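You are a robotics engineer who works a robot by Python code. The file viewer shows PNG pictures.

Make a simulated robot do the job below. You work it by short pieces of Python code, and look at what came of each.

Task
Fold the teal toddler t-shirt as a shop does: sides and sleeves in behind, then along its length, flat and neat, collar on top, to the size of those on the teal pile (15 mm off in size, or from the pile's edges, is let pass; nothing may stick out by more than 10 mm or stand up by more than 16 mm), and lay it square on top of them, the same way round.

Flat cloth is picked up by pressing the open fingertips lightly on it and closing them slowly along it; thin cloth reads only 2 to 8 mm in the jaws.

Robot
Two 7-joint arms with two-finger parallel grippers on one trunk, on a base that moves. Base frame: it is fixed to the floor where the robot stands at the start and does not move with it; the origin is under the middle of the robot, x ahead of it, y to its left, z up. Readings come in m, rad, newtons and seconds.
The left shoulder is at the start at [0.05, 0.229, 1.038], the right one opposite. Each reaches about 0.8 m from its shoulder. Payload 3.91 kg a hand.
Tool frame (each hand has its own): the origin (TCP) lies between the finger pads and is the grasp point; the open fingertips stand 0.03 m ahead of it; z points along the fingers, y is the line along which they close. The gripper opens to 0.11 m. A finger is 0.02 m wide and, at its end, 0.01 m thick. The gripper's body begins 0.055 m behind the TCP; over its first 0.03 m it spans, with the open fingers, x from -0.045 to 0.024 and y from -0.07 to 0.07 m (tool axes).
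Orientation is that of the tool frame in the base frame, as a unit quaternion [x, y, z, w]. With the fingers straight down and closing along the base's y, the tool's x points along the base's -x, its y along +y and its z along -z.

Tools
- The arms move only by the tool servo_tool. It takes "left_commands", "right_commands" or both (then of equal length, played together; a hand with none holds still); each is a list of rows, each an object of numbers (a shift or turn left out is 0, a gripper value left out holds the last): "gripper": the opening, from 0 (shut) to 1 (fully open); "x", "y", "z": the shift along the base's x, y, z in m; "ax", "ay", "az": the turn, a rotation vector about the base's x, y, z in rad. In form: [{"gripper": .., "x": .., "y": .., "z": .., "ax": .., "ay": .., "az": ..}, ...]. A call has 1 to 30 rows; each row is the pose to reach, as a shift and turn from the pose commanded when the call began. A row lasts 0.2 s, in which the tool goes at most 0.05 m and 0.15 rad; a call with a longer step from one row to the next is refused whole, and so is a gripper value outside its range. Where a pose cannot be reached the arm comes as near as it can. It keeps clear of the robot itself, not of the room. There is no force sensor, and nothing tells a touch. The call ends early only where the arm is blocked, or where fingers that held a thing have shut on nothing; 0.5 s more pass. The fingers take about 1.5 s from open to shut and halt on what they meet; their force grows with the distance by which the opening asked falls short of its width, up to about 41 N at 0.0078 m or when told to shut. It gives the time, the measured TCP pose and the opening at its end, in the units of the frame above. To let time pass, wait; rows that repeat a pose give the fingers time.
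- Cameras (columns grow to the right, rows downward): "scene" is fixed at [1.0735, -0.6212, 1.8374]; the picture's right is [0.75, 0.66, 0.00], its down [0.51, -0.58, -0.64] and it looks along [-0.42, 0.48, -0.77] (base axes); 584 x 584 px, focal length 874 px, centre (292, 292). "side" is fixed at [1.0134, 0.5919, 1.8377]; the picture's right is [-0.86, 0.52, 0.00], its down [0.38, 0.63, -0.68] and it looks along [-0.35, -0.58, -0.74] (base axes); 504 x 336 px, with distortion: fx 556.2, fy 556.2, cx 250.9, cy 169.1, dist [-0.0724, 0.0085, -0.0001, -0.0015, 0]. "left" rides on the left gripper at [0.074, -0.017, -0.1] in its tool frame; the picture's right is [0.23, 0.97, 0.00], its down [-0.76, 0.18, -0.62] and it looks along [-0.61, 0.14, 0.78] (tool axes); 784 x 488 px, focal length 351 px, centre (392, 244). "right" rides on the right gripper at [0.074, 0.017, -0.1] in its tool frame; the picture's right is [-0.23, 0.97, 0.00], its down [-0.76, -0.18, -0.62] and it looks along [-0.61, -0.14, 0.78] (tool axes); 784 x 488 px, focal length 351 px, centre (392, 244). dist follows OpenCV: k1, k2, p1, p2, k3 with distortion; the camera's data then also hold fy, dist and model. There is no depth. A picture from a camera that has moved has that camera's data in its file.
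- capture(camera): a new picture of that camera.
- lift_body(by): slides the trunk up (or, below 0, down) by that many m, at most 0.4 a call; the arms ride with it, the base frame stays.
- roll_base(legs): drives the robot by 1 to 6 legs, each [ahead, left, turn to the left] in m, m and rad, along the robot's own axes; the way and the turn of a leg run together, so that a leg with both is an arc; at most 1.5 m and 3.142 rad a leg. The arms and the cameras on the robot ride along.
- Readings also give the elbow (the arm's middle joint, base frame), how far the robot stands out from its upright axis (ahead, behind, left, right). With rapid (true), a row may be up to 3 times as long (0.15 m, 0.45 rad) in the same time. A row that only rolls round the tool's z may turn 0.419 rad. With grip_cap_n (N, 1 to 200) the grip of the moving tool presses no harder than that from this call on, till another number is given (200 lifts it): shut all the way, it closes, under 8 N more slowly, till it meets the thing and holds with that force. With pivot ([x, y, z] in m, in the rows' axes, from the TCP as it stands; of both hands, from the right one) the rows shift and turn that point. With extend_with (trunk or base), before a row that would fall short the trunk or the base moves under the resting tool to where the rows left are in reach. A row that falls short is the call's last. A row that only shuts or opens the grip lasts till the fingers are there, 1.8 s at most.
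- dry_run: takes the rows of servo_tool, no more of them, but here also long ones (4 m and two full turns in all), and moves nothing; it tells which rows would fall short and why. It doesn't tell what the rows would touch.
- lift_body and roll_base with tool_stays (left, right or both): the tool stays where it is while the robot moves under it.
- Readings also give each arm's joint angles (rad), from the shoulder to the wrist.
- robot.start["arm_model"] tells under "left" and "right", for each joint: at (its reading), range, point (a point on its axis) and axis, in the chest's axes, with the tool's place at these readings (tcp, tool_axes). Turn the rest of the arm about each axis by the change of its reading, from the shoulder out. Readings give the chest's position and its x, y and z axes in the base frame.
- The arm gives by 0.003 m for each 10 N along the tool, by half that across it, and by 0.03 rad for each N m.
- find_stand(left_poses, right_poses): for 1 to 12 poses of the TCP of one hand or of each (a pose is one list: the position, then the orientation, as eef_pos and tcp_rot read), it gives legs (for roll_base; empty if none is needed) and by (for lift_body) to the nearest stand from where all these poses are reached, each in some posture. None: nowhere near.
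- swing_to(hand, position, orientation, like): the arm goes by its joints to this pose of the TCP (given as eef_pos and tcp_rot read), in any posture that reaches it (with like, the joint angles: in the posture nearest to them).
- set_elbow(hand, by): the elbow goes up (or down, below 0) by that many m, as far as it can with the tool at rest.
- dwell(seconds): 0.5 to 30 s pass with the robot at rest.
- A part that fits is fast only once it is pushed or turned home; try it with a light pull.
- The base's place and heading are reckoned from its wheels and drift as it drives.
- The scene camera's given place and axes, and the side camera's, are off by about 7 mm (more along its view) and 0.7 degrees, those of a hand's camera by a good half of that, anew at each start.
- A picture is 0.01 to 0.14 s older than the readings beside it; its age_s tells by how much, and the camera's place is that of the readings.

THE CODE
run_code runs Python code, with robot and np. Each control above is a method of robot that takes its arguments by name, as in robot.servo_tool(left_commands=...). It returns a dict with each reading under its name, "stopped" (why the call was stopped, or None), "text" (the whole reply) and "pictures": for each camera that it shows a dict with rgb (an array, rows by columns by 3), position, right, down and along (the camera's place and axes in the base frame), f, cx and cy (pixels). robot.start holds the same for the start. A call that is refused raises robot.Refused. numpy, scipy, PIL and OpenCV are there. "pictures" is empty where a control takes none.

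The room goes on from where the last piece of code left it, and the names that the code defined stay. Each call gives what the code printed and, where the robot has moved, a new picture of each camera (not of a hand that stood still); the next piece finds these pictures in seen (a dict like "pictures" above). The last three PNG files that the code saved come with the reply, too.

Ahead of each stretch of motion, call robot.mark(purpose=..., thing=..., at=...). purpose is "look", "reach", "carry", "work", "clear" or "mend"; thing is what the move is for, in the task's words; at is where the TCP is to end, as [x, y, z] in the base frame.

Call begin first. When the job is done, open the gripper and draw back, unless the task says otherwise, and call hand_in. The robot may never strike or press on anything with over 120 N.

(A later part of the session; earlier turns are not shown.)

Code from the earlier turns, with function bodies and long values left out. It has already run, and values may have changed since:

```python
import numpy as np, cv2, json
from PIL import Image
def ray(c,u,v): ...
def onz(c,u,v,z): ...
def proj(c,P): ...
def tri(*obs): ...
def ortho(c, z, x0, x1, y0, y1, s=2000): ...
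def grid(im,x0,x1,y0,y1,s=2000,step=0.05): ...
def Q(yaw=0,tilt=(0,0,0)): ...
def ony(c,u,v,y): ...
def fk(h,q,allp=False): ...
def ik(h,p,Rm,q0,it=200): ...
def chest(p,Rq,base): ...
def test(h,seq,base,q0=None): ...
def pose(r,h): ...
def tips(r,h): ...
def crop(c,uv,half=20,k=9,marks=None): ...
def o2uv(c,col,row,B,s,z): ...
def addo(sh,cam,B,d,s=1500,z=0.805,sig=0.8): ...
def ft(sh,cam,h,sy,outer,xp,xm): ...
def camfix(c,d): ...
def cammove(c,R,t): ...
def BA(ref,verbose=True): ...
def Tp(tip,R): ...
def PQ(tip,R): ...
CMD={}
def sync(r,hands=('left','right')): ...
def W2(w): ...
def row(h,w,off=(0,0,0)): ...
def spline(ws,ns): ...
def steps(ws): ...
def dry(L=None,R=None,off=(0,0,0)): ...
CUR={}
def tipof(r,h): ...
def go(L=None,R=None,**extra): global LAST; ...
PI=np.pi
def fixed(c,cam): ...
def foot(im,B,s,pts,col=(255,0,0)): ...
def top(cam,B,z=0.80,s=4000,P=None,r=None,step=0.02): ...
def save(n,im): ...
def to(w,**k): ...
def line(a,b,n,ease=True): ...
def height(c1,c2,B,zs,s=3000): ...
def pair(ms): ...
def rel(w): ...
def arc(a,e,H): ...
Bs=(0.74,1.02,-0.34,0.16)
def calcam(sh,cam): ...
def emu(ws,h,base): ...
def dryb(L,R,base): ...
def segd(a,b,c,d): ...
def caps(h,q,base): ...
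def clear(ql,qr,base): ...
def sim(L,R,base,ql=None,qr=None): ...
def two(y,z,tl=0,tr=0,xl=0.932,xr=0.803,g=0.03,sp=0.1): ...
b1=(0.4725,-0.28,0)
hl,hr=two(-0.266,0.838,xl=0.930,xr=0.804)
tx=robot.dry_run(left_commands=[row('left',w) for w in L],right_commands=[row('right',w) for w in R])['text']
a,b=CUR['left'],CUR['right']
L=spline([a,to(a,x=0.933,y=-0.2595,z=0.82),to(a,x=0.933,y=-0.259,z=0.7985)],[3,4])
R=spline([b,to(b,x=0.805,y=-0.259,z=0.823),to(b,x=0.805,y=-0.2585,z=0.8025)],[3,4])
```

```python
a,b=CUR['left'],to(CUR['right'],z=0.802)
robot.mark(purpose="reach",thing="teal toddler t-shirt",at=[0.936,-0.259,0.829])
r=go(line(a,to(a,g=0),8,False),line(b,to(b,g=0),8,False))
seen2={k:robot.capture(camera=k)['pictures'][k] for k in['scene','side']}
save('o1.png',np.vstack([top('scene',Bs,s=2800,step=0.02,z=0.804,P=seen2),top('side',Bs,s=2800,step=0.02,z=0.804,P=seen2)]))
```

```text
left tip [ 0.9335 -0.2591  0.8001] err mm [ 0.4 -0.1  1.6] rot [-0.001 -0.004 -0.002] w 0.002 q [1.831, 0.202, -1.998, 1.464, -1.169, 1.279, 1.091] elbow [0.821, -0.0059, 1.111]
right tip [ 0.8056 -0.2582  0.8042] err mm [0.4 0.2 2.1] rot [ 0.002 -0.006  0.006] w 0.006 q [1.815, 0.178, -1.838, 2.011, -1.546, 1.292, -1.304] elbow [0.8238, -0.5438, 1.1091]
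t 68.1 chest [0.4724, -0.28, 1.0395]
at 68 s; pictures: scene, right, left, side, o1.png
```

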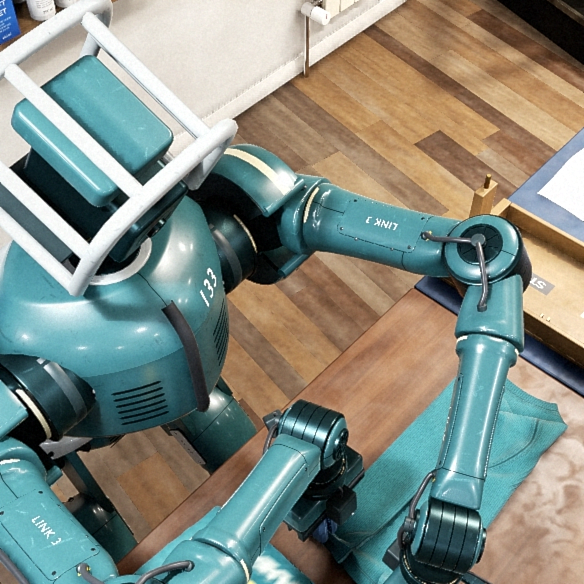

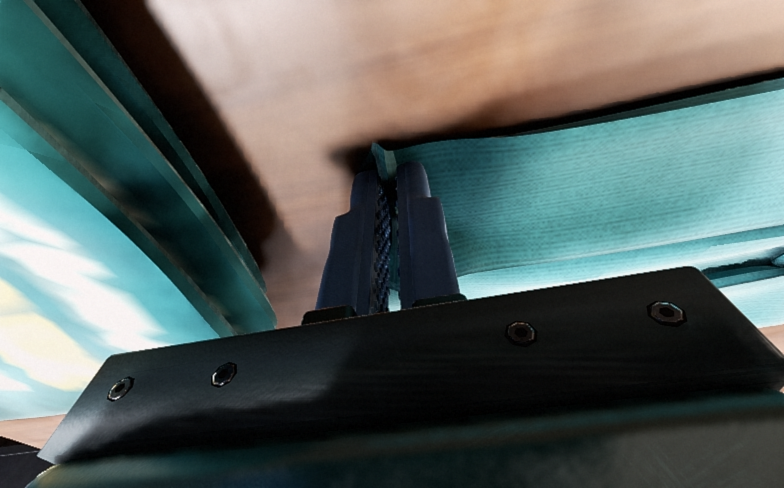

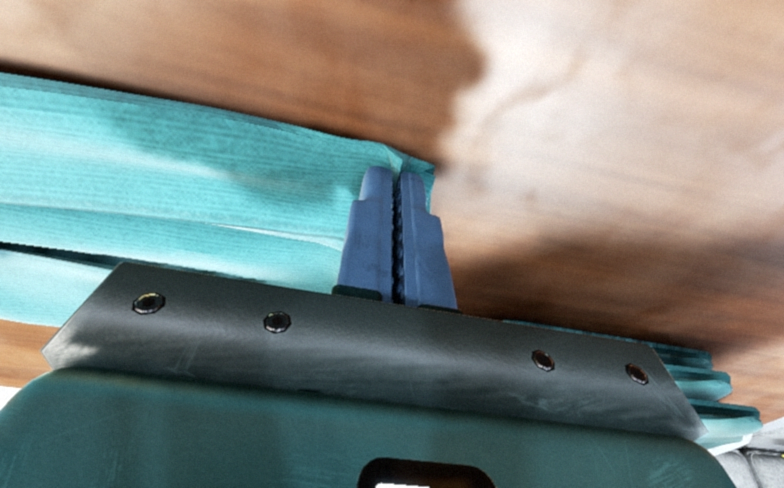

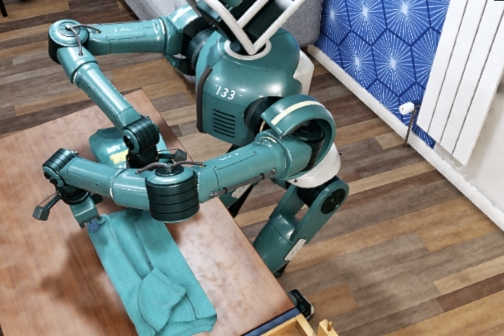

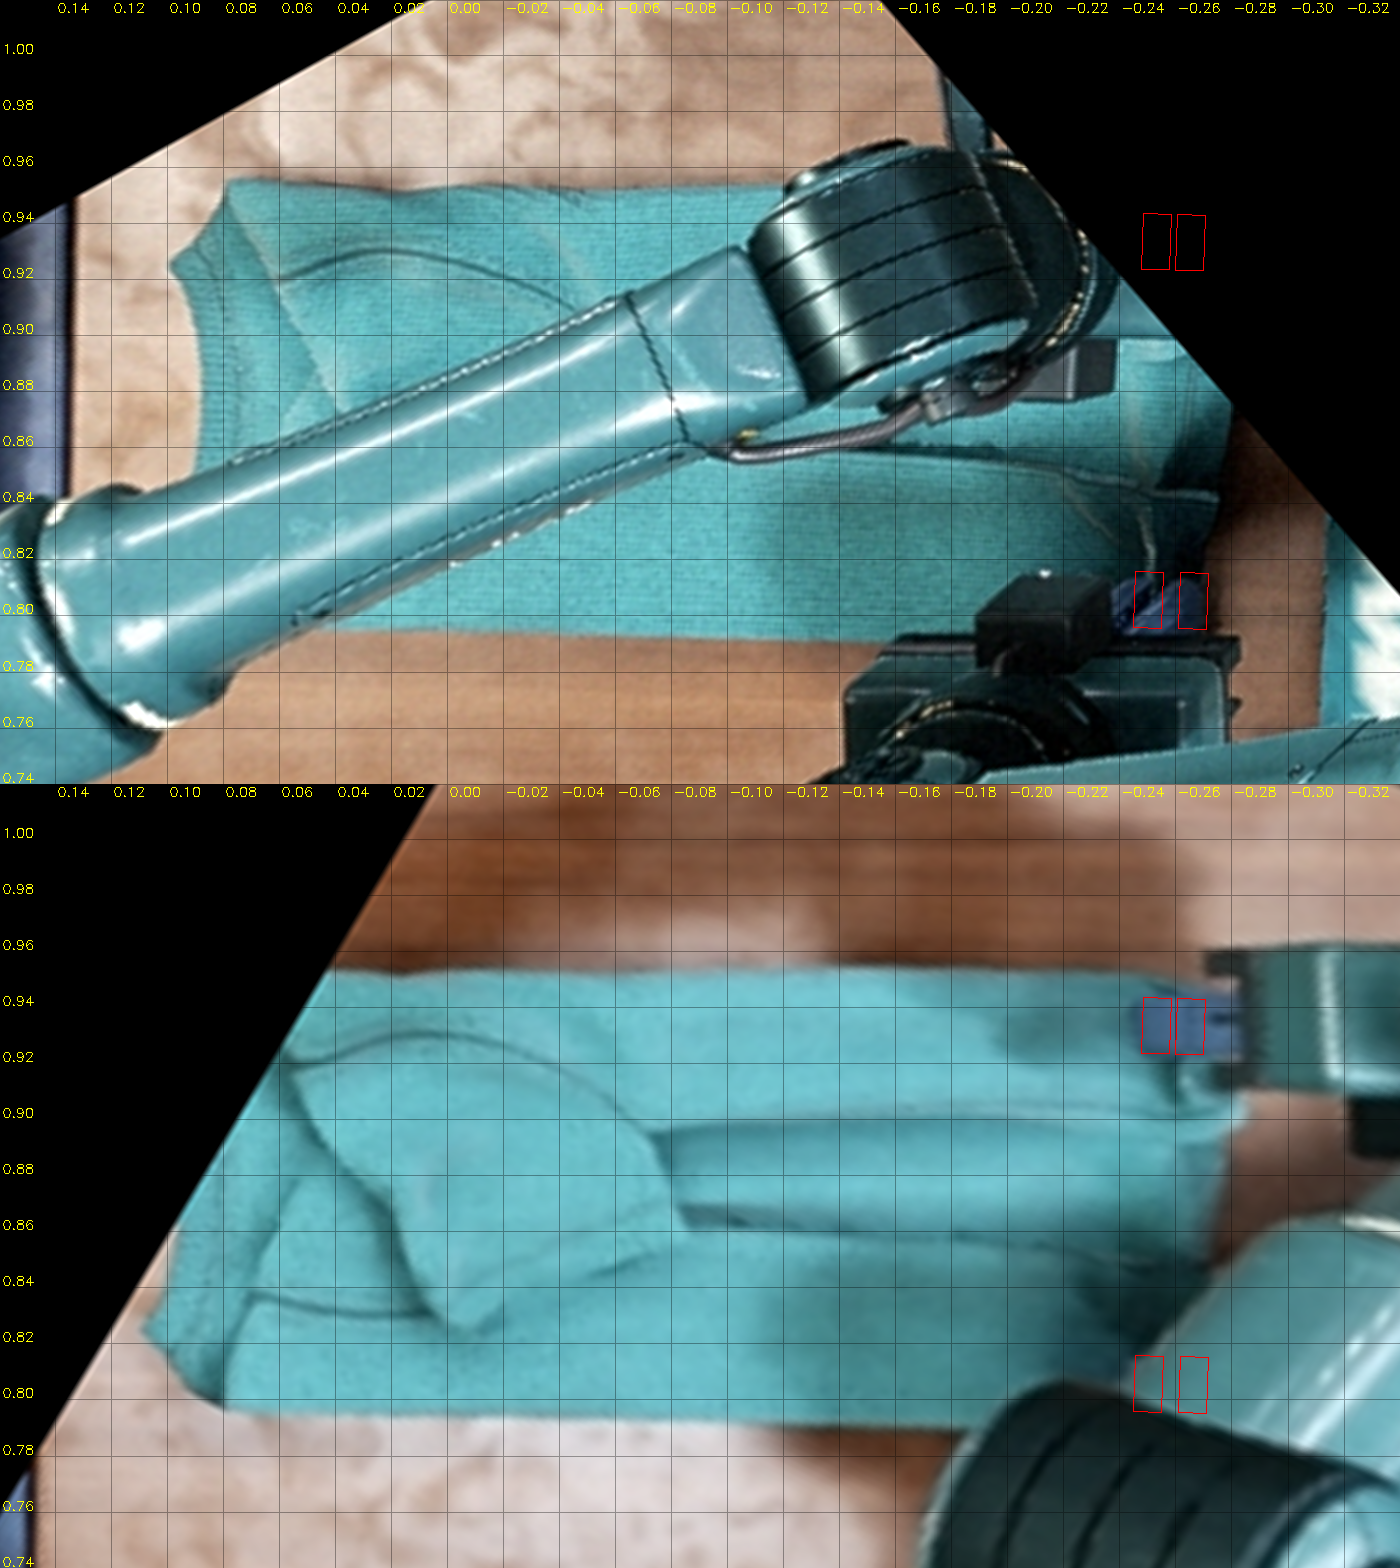

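```python
a,b=CUR['left'],CUR['right']
def hem(dy,z,tl,tr,g=0): return to(a,x=a[0]+0.022*dy,y=a[1]+dy,z=z-0.002,rx=tl,g=g),to(b,x=b[0]+0.022*dy,y=b[1]+dy,z=z+0.002,rx=tr,g=g)
w=[hem(0.003,0.818,0.03,0.03),hem(0.022,0.862,0.08,0.08)]
L=spline([a]+[i[0] for i in w],[2,3]);R=spline([b]+[i[1] for i in w],[2,3])
robot.mark(purpose="work",thing="teal toddler t-shirt",at=[0.94,-0.125,0.955])
r=go(L,R)
```

```text
left tip [ 0.9344 -0.237   0.8601] err mm [ 0.8 -0.   0.1] rot [ 0.002 -0.003  0.006] w 0.002 q [1.946, 0.222, -1.965, 1.464, -1.11, 1.442, 1.079] elbow [0.8099, -0.0, 1.1441]
right tip [ 0.8061 -0.2367  0.8641] err mm [ 0.6 -0.2  0. ] rot [ 0.001 -0.001 -0.   ] w 0.006 q [1.899, 0.195, -1.712, 1.986, -1.421, 1.316, -1.34] elbow [0.8159, -0.5492, 1.1349]
t 69.7 chest [0.473, -0.2799, 1.0382]
at 70 s; pictures: scene, right, left, side
```

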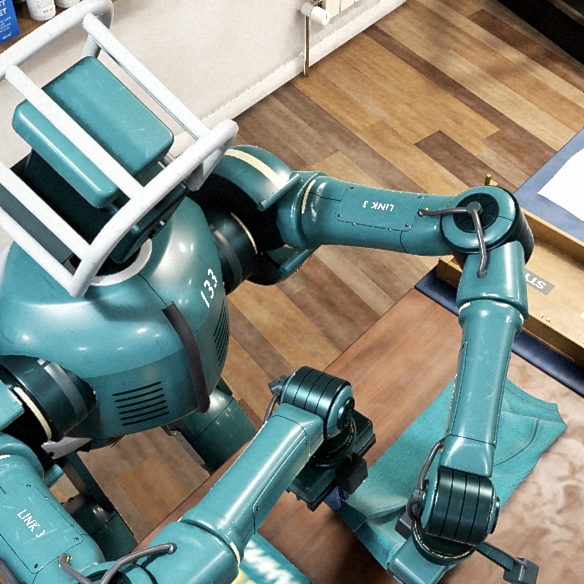

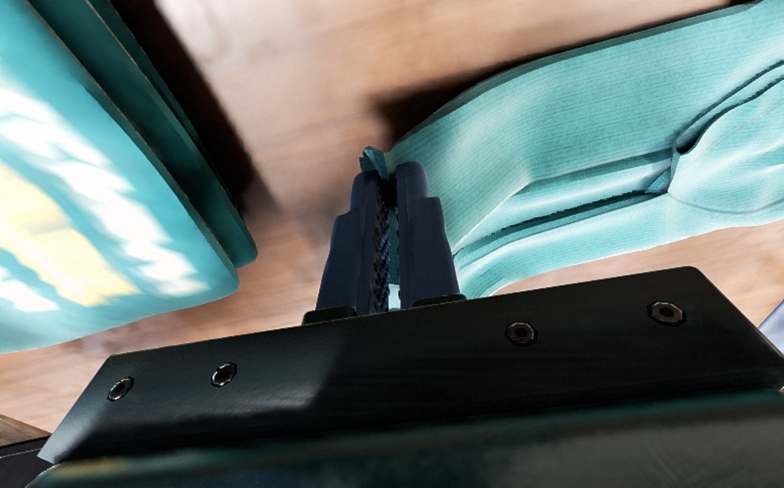

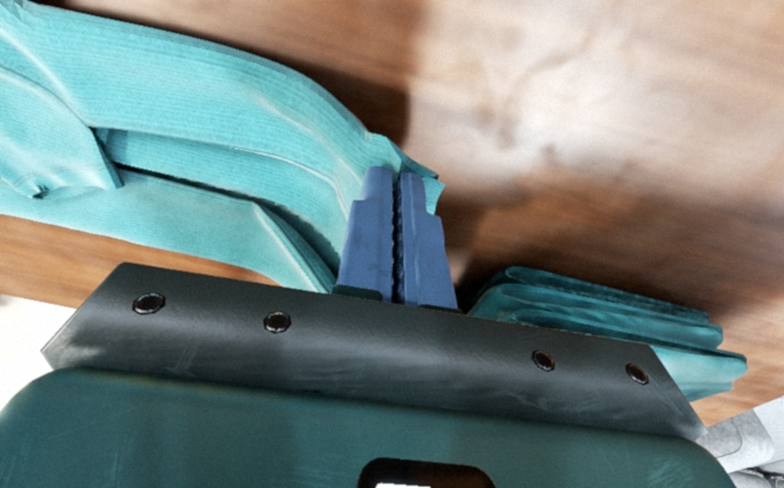

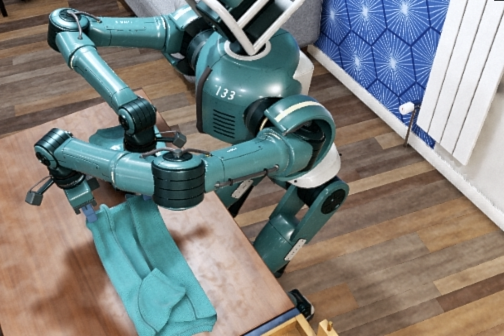

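```python
w=[hem(0.065,0.903,0.0,0.03),hem(0.134,0.926,-0.15,0.0)]
L=spline([CUR['left']]+[i[0] for i in w],[4,5]);R=spline([CUR['right']]+[i[1] for i in w],[4,5])
tx=robot.dry_run(left_commands=[row('left',w) for w in L],right_commands=[row('right',w) for w in R])['text'];print(tx)
for bb in[(0.41,-0.22,0),(0.395,-0.13,0),(0.395,-0.06,0)]: print(bb,dryb(L[-1:],R[-1:],bb))
if 'every row' in tx:
    robot.mark(purpose="work",thing="teal toddler t-shirt",at=[0.939,-0.12,0.954])
    r=go(L,R)
    if not r['stopped']:
        r=robot.roll_base(legs=[[-0.07,0.08,0],[-0.008,0.14,0]],tool_stays='both'); LAST=r
        print(r['text'])
        for h in CMD: print(h,tipof(r,h),CUR[h][:3],(pose(r,h)[1]*CMD[h][1].inv()).as_rotvec())
```

```text
every row is in reach
(0.41, -0.22, 0) every row is in reach
(0.395, -0.13, 0) every row is in reach
(0.395, -0.06, 0) every row is in reach
left tip [ 0.9359 -0.1255  0.9233] err mm [ 0.1 -0.6 -0.7] rot [ 0.003  0.004 -0.003] w 0.002 q [2.035, 0.665, -1.902, 1.618, -1.038, 1.478, 0.836] elbow [0.7529, 0.1261, 1.1469]
right tip [ 0.8085 -0.125   0.9277] err mm [ 0.4 -0.7 -0.4] rot [ 0.006 -0.002  0.   ] w 0.006 q [1.984, -0.202, -1.592, 1.485, -1.26, 1.51, -1.433] elbow [0.7981, -0.4261, 1.1579]
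t 72.4 chest [0.473, -0.2801, 1.0384]
time: 78.4
left_eef_pos: [0.9396, -0.1243, 0.9528]
left_tcp_rot: [0.996, -0.014, -0.047, 0.075]
left_width: 0.002
left_joint angles: [1.864, -0.131, -1.838, 0.705, -0.979, 1.562, 0.777]
left_elbow: [0.7372, 0.107, 1.1219]
right_eef_pos: [0.8057, -0.1282, 0.9574]
right_tcp_rot: [0.015, 0.999, -0.001, 0.051]
right_width: 0.006
right_joint angles: [1.963, 0.48, -1.672, 1.868, -1.316, 1.532, -1.742]
right_elbow: [0.7069, -0.417, 1.1462]
trunk travel left (down, up): [-0.259, 0.244]
robot x, y, heading: [0.3913, -0.0644, 0.0]
stands out: [0.66, 0.3, 0.3, 0.41]
chest position: [0.3934, -0.0625, 1.0389]
chest axes: [[1.0, -0.0004, 0.0], [0.0004, 1.0, 0.0], [0.0, 0.0, 1.0]]
left [ 0.9367 -0.1287  0.9233] [ 0.9359 -0.125   0.924 ] [ 0.0013 -0.0035  0.0021]
right [ 0.8088 -0.1283  0.9276] [ 0.8079 -0.1245  0.928 ] [-0.0035 -0.002  -0.0002]
at 79 s; pictures: scene, right, left, side
```

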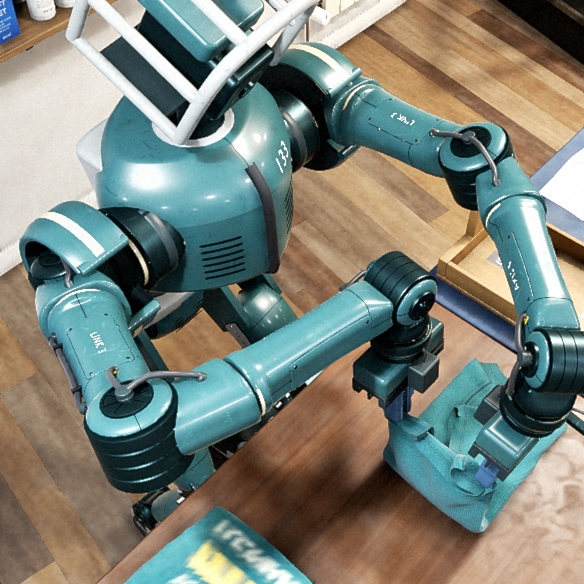

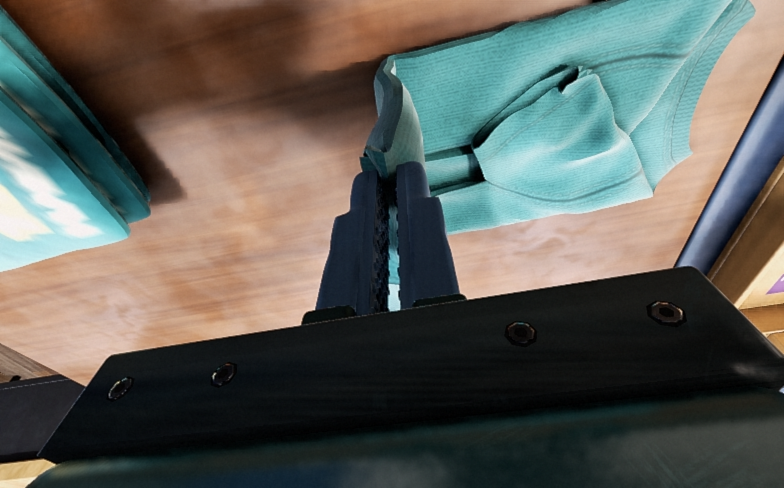

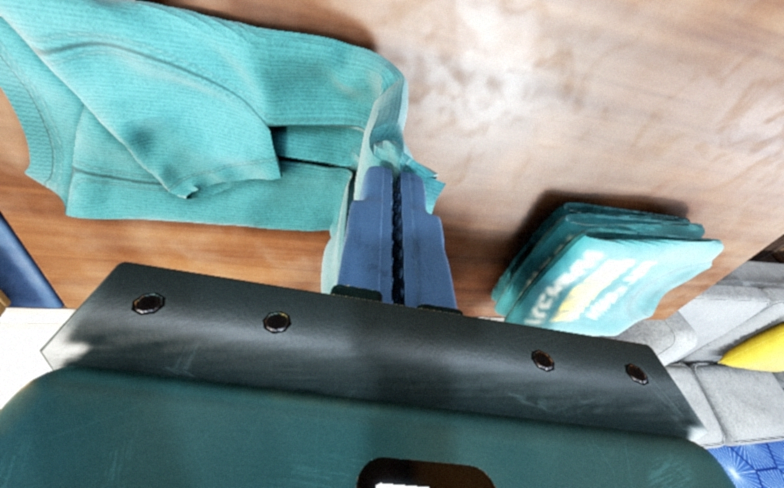

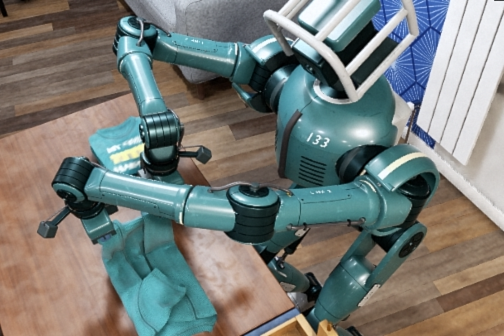

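```python
sync(LAST)
for h in CMD: CUR[h][:3]=tipof(LAST,h)
P11=dict(seen);R11=LAST
Bq=(0.76,0.98,-0.16,0.15)
save('o1.png',np.hstack([top('left',Bq,z=0.803,s=2400),top('right',Bq,z=0.806,s=2400)]))
save('o2.png',np.hstack([top('scene',Bq,z=0.804,s=2400),top('side',Bq,z=0.804,s=2400)]))
```

```text
at 79 s; pictures: o1.png, o2.png
```

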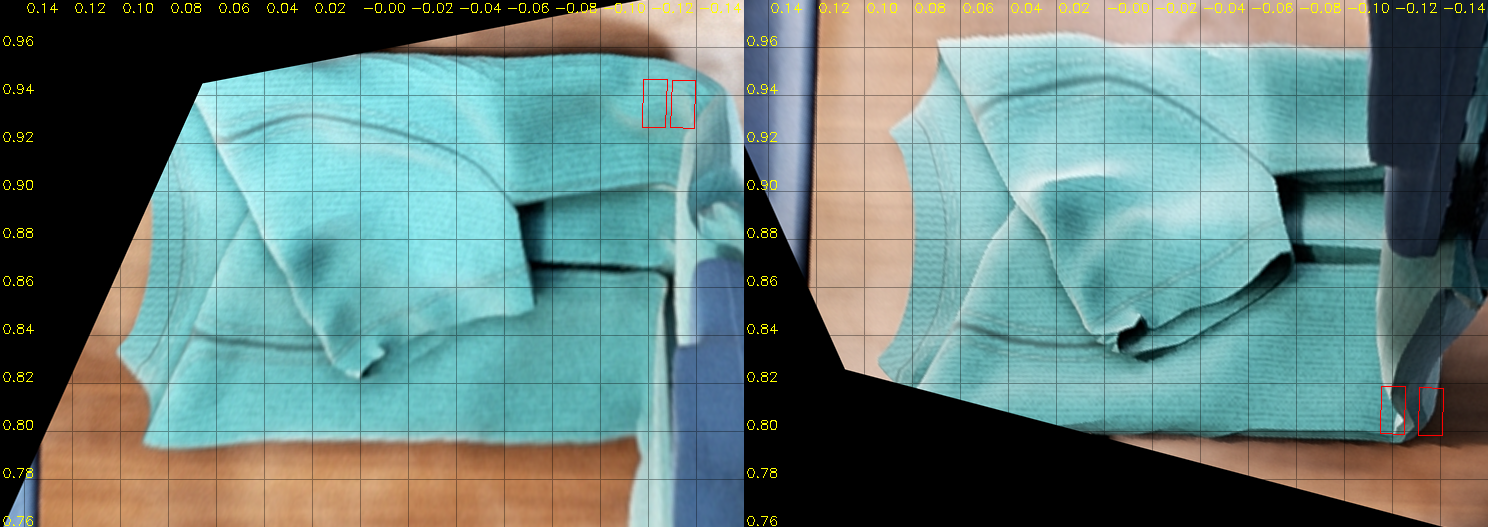

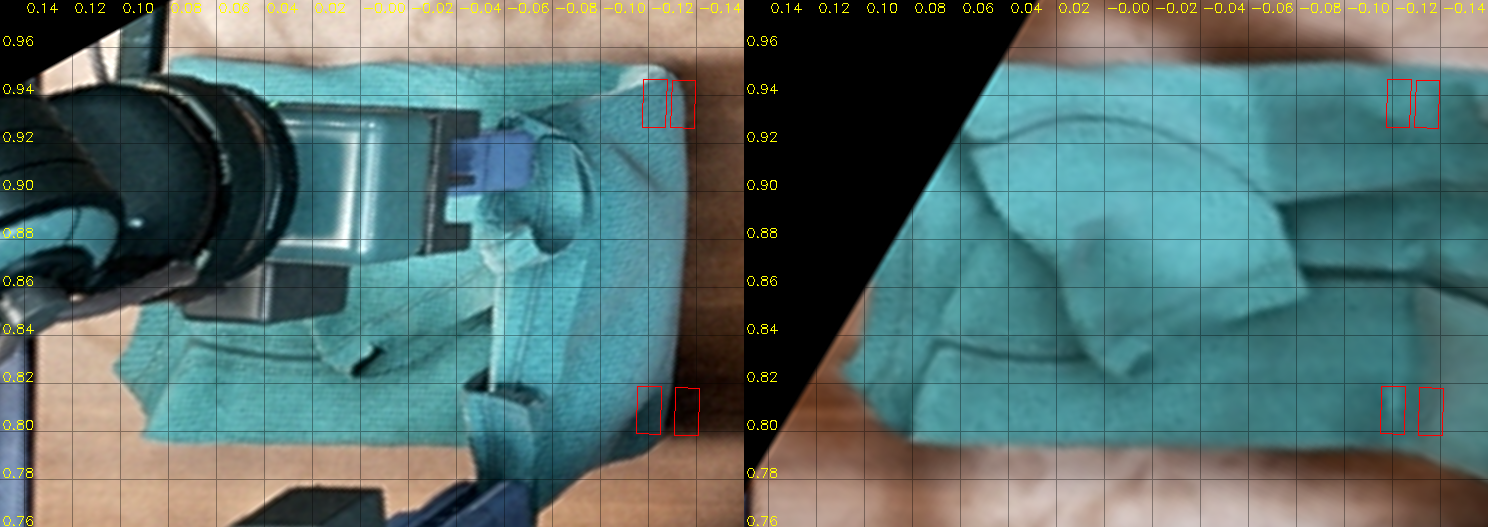

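```python
save('o1.png',np.array(Image.fromarray(seen['scene']['rgb'][370:550,370:550]).resize((1080,1080),Image.BICUBIC)))
save('o2.png',np.array(Image.fromarray(seen['left']['rgb'][20:280,290:490]).resize((800,1040),Image.BICUBIC)))
save('o3.png',np.array(Image.fromarray(seen['side']['rgb'][195:336,80:230]).resize((1050,987),Image.BICUBIC)))
```

```text
at 79 s; pictures: o1.png, o2.png, o3.png
```

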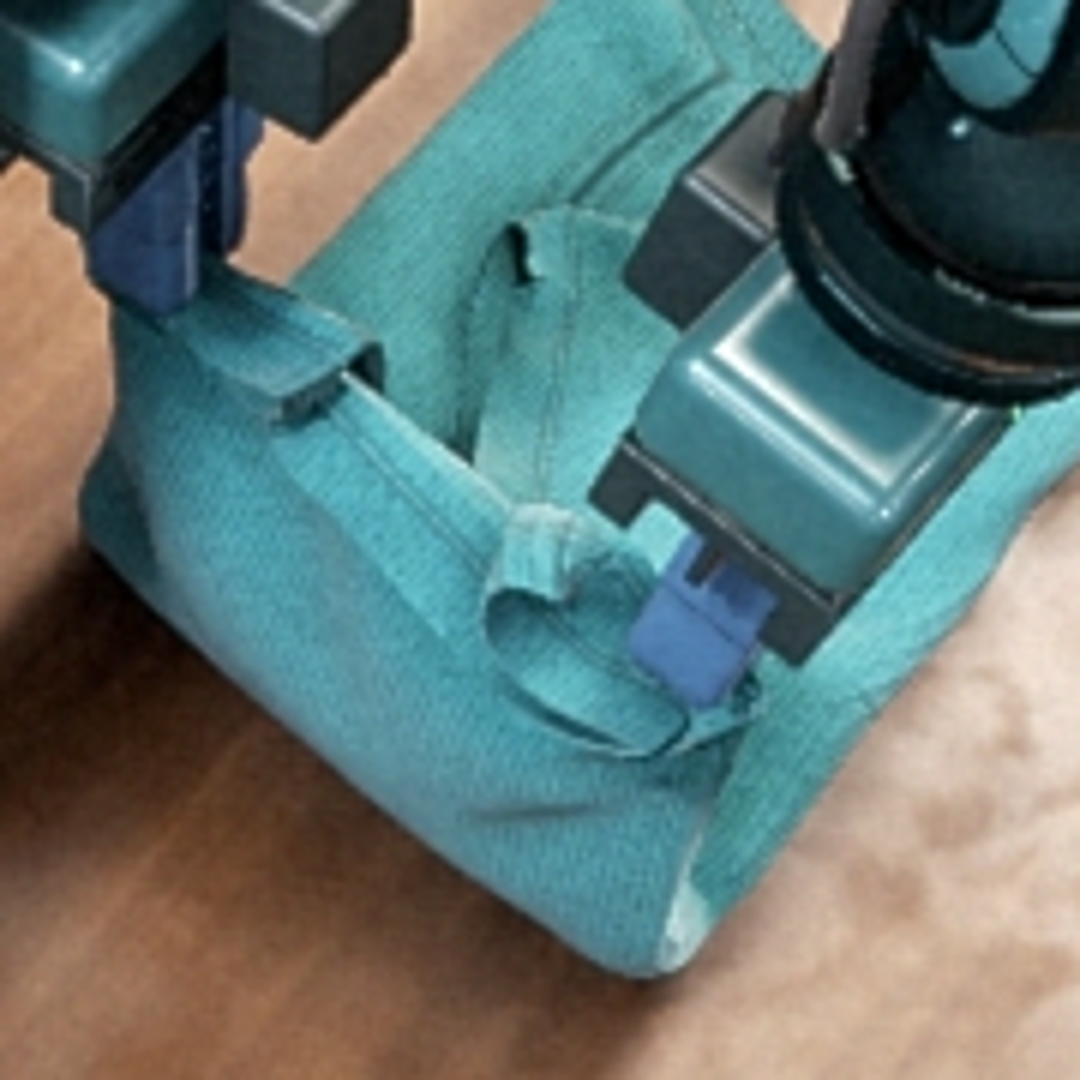

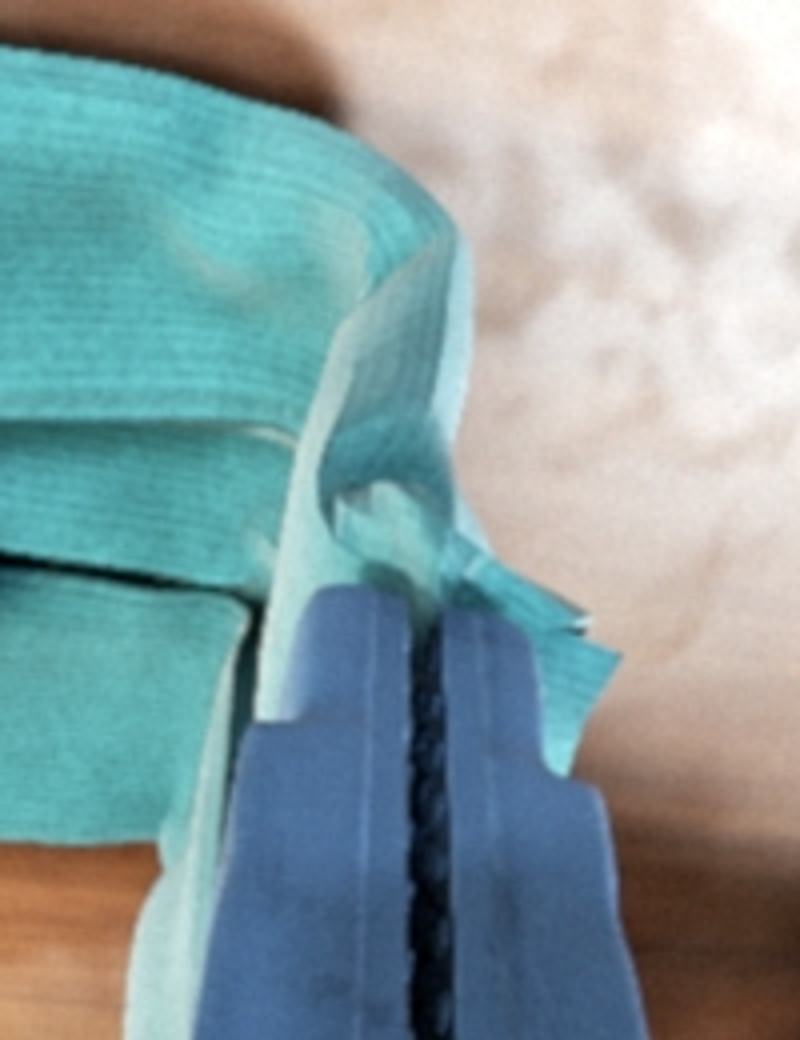

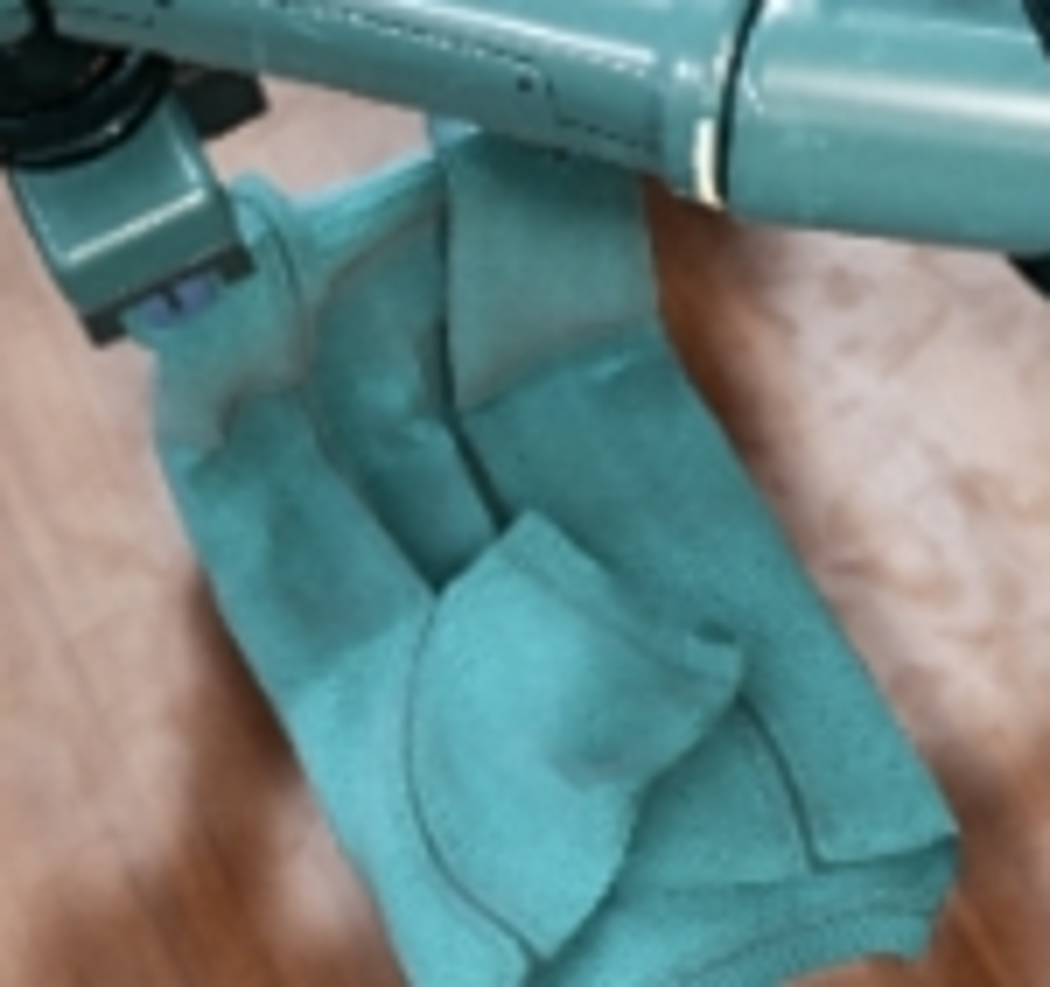

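```python
a,b=CUR['left'].copy(),CUR['right'].copy()
L=spline([a,to(a,x=0.938,y=-0.06,z=0.913,rx=-0.35),to(a,x=0.940,y=0.0,z=0.875,rx=-0.55),to(a,x=0.941,y=0.030,z=0.843,rx=-0.65),to(a,x=0.941,y=0.040,z=0.826,rx=-0.68)],[5,5,4,3])
R=spline([b,to(b,x=0.810,y=-0.062,z=0.917,rx=-0.18),to(b,x=0.811,y=-0.002,z=0.879,rx=-0.32),to(b,x=0.812,y=0.028,z=0.846,rx=-0.4),to(b,x=0.812,y=0.038,z=0.828,rx=-0.42)],[5,5,4,3])
b2=(0.3934,-0.0625,0)
_=sim(L[1::3],R[1::3],b2)
tx=robot.dry_run(left_commands=[row('left',w) for w in L],right_commands=[row('right',w) for w in R])['text'];print(tx)
def views(B,z=0.808,s=3000,n='o1.png'):
    P={k:robot.capture(camera=k)['pictures'][k] for k in['scene','side']}
    save(n,np.hstack([top('scene',B,s=s,z=z,P=P),top('side',B,s=s,z=z,P=P)])); return P
if 'every row' in tx:
    robot.mark(purpose="work",thing="teal toddler t-shirt",at=[0.944,0.059,0.849])
    r=go(L,R)
    _=views((0.76,0.99,-0.13,0.13),s=2800)
```

```text
[ 0.937 -0.1    0.921] err 0.000 0.000 (np.float64(0.048), 'fore', 'wrist') [ 1.87  0.03 -1.82  0.9  -0.97  1.48  0.79] [ 1.97  0.34 -1.69  1.78 -1.31  1.57 -1.7 ]
[ 0.938 -0.06   0.913] err 0.000 0.000 (np.float64(0.049), 'fore', 'wrist') [ 1.84  0.24 -1.79  1.08 -0.95  1.38  0.75] [ 1.97  0.14 -1.72  1.63 -1.3   1.63 -1.67]
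[ 0.939 -0.022  0.892] err 0.000 0.000 (np.float64(0.05), 'fore', 'wrist') [ 1.77  0.41 -1.76  1.2  -0.93  1.29  0.67] [ 1.94 -0.04 -1.76  1.47 -1.31  1.67 -1.66]
[0.94  0.009 0.867] err 0.000 0.000 (np.float64(0.048), 'fore', 'wrist') [ 1.69  0.53 -1.74  1.24 -0.91  1.23  0.56] [ 1.89 -0.21 -1.81  1.3  -1.32  1.7  -1.68]
[0.941 0.03  0.843] err 0.000 0.000 (np.float64(0.043), 'fore', 'wrist') [ 1.61  0.6  -1.71  1.25 -0.88  1.19  0.46] [ 1.84 -0.33 -1.87  1.15 -1.34  1.72 -1.71]
[0.941 0.04  0.826] err 0.000 0.001 (np.float64(0.041), 'fore', 'wrist') [ 1.57  0.63 -1.71  1.24 -0.87  1.18  0.4 ] [ 1.74 -0.37 -1.82  1.08 -1.45  1.77 -1.71]
every row is in reach
left tip [0.9409 0.04   0.8261] err mm [-0.2 -0.1  0.2] rot [ 0.004 -0.002  0.001] w 0.002 q [1.553, 0.628, -1.684, 1.243, -0.892, 1.185, 0.414] elbow [0.706, 0.333, 1.0321]
right tip [0.8117 0.0379 0.8281] err mm [-0.5 -0.2  0.2] rot [ 0.003 -0.006  0.003] w 0.0058 q [1.787, -0.384, -1.883, 1.086, -1.377, 1.721, -1.712] elbow [0.7191, -0.1578, 1.0929]
t 82.6 chest [0.3933, -0.0624, 1.0389]
at 83 s; pictures: scene, right, left, side, o1.png
```

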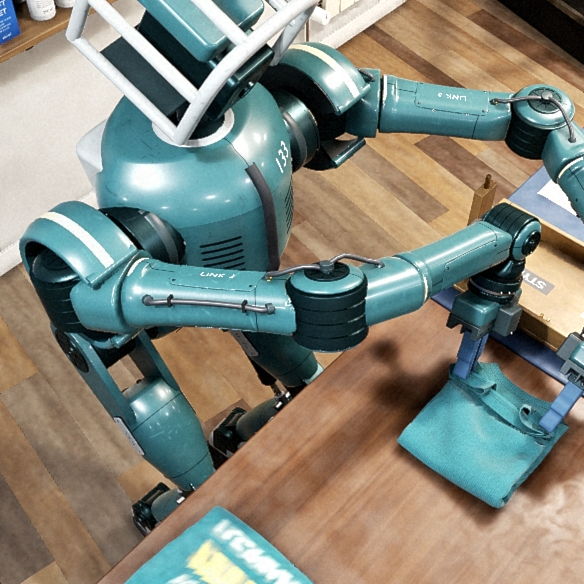

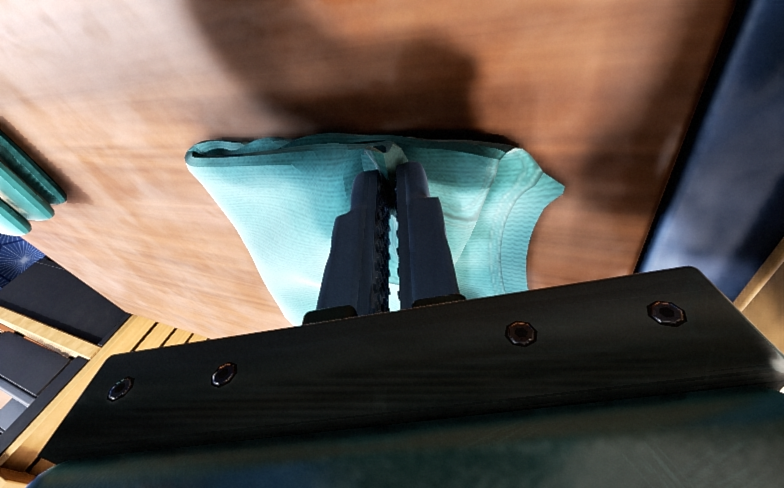

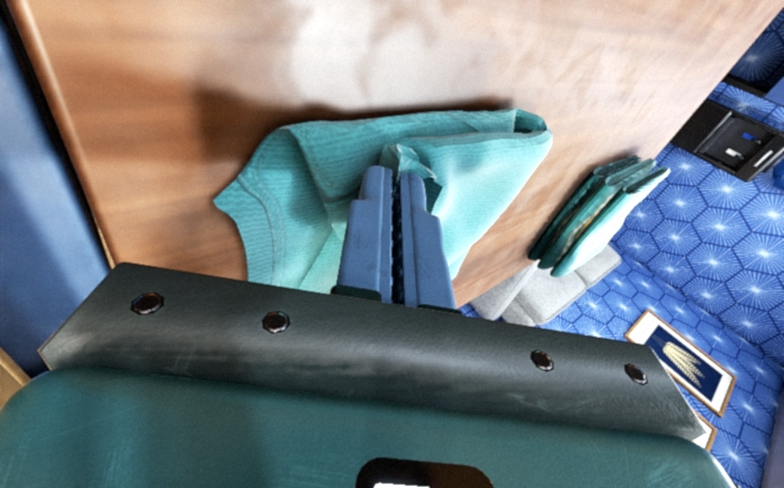

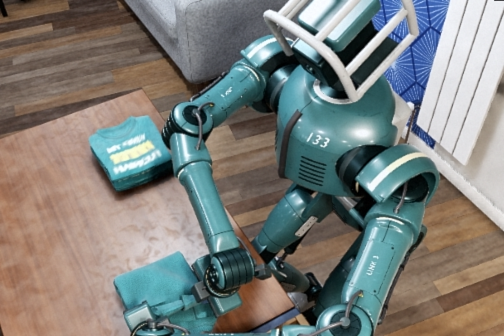

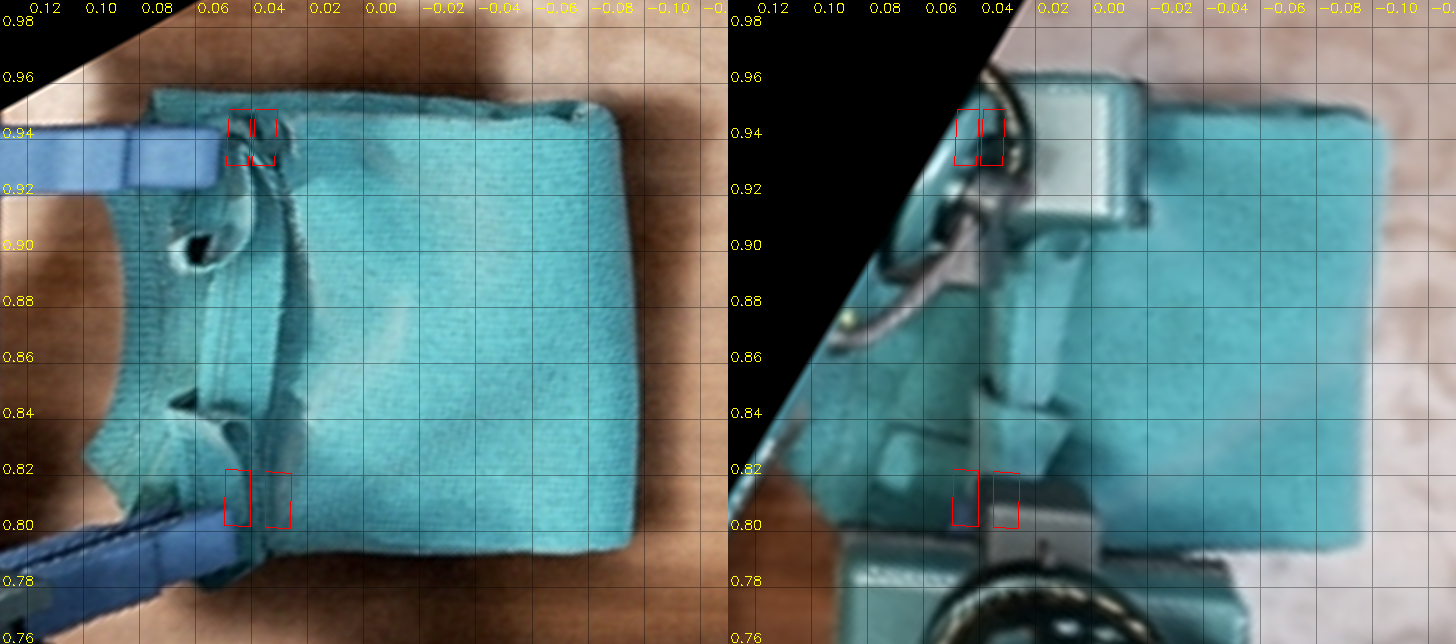

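```python
a,b=CUR['left'].copy(),CUR['right'].copy()
L=spline([a,to(a,y=0.048,z=0.828,rx=-0.5,g=0.022),to(a,y=0.082,z=0.829,rx=-0.3,g=0.024),to(a,y=0.084,z=0.86,rx=-0.2,g=0.03),to(a,x=0.945,y=0.06,z=0.895,rx=-0.1,g=0.034)],[3,4,3,3])
R=spline([b,to(b,y=0.046,z=0.830,rx=-0.3,g=0.024),to(b,y=0.080,z=0.829,rx=-0.1,g=0.024),to(b,y=0.080,z=0.862,rx=-0.05,g=0.03),to(b,x=0.808,y=0.055,z=0.895,rx=0,g=0.034)],[3,4,3,3])
tx=robot.dry_run(left_commands=[row('left',w) for w in L],right_commands=[row('right',w) for w in R])['text'];print(tx)
if 'every row' in tx:
    robot.mark(purpose="clear",thing="teal toddler t-shirt",at=[0.948,0.063,0.925])
    r=go(L,R)
    PP=views((0.76,0.99,-0.13,0.13),s=2800,z=0.815)
    save('o2.png',np.array(Image.fromarray(PP['scene']['rgb'][345:525,390:570]).resize((1080,1080),Image.BICUBIC)))
```

```text
every row is in reach
left tip [0.9449 0.0602 0.895 ] err mm [-0.1  0.2 -0. ] rot [-0.001 -0.    -0.   ] w 0.0348 q [1.873, 0.38, -1.876, 1.143, -1.098, 1.529, 0.675] elbow [0.7271, 0.2638, 1.122]
right tip [0.8081 0.0553 0.8951] err mm [0.2 0.2 0.1] rot [ 0.003  0.002 -0.002] w 0.0332 q [1.876, -0.099, -1.676, 1.396, -1.344, 1.484, -1.635] elbow [0.736, -0.241, 1.1299]
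t 90.8 chest [0.3933, -0.0625, 1.0396]
at 91 s; pictures: scene, right, left, side, o1.png, o2.png
```

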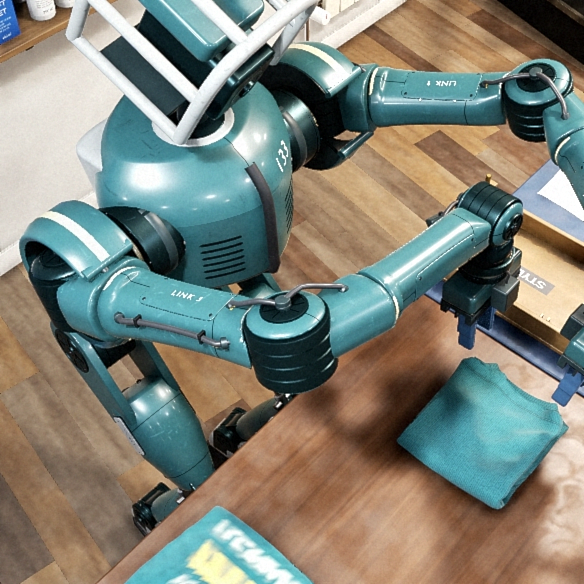

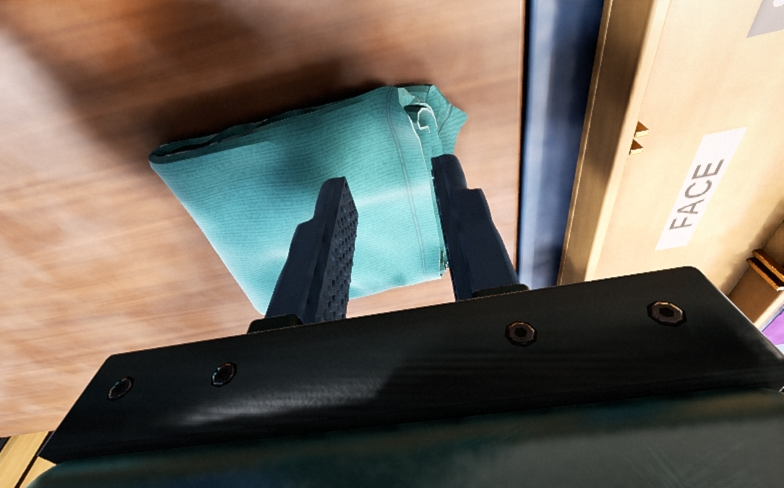

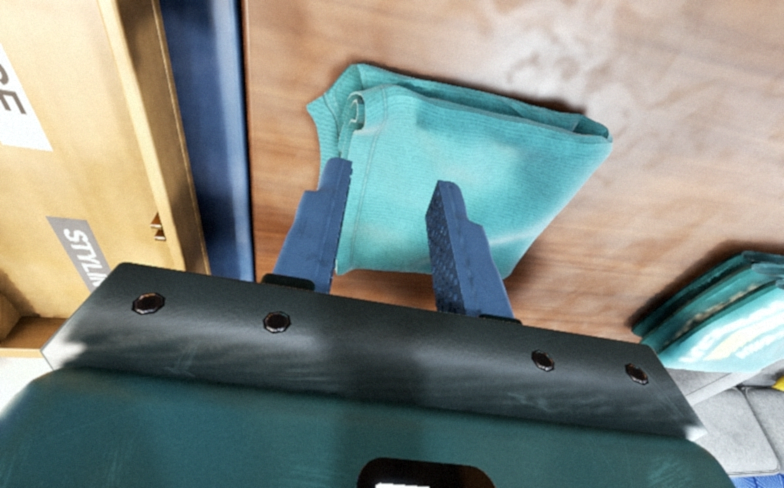

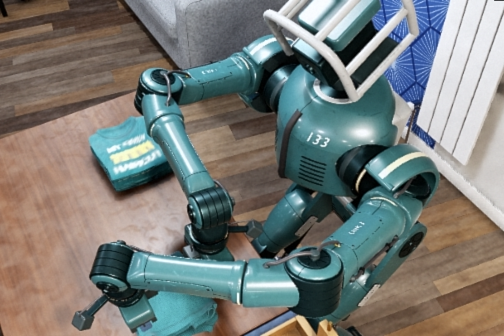

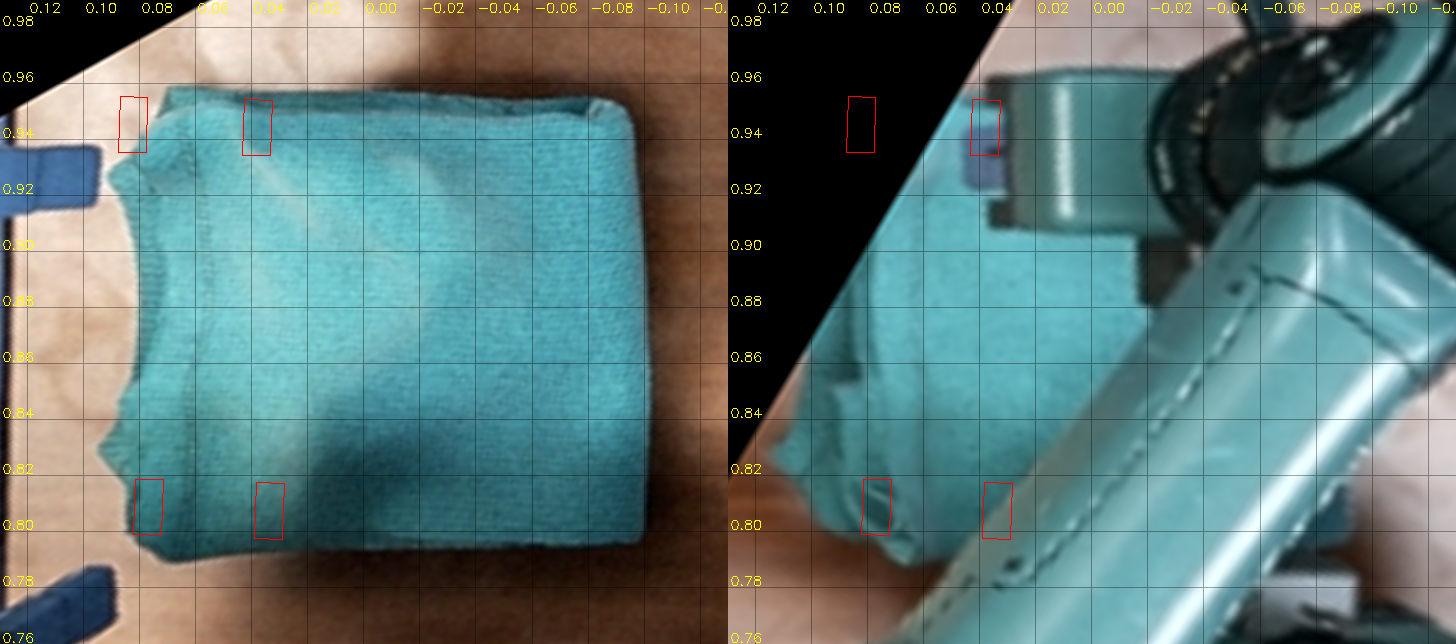

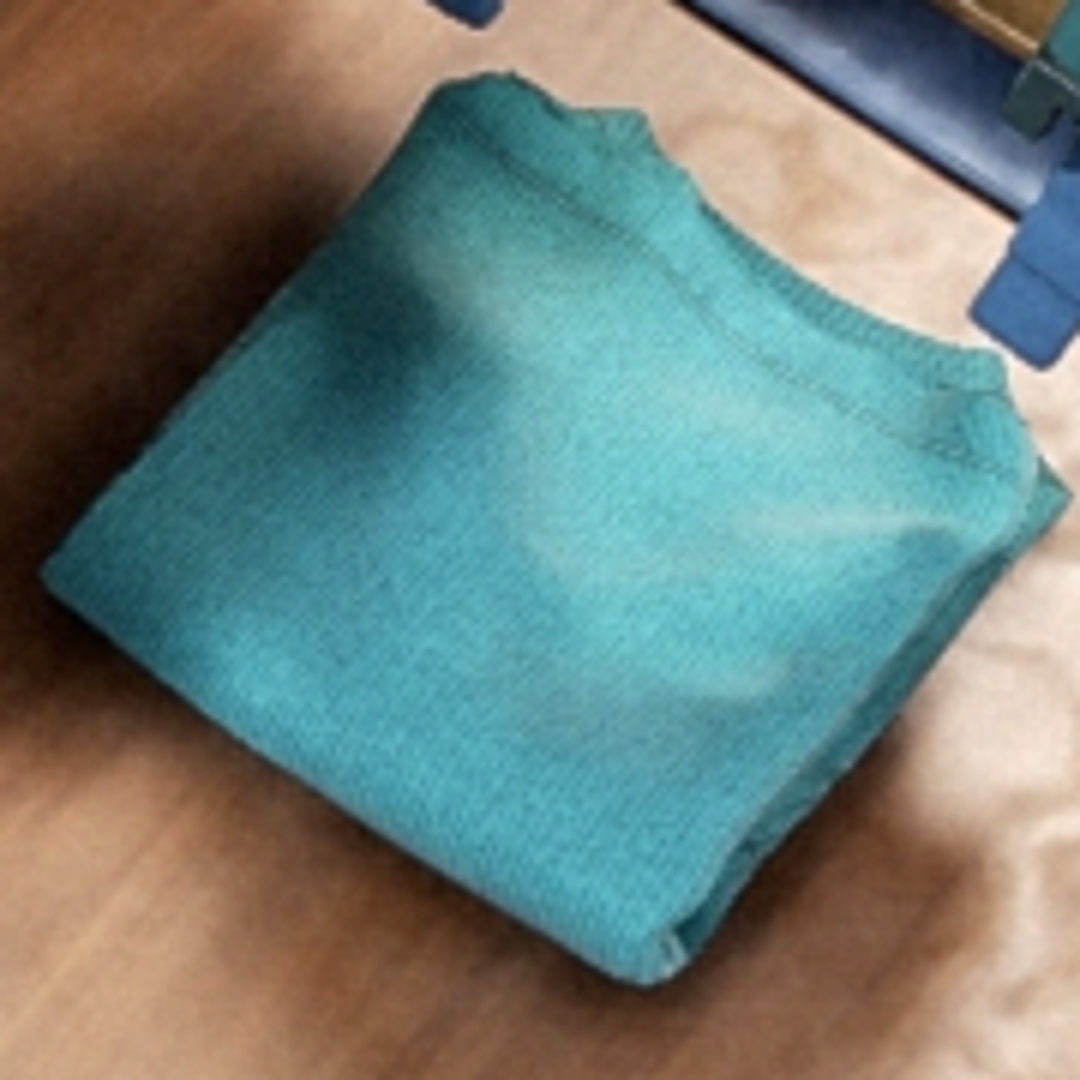

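```python
P12=dict(seen);R12=LAST
a=np.array(Image.fromarray(seen['right']['rgb'][60:190,350:490]).resize((700,650),Image.BICUBIC))
b=np.array(Image.fromarray(seen['left']['rgb'][50:180,290:430]).resize((700,650),Image.BICUBIC))
save('o1.png',np.hstack([a,b]))
Bq=(0.76,0.99,-0.13,0.13)
save('o2.png',np.hstack([top('left',Bq,z=0.818,s=2800),top('right',Bq,z=0.821,s=2800)]))
a=np.array(Image.fromarray(seen['right']['rgb'][70:200,130:410]).resize((1120,520),Image.BICUBIC))
b=np.array(Image.fromarray(seen['left']['rgb'][50:180,350:630]).resize((1120,520),Image.BICUBIC))
save('o3.png',np.vstack([a,b]))
```

```text
at 91 s; pictures: o1.png, o2.png, o3.png
```

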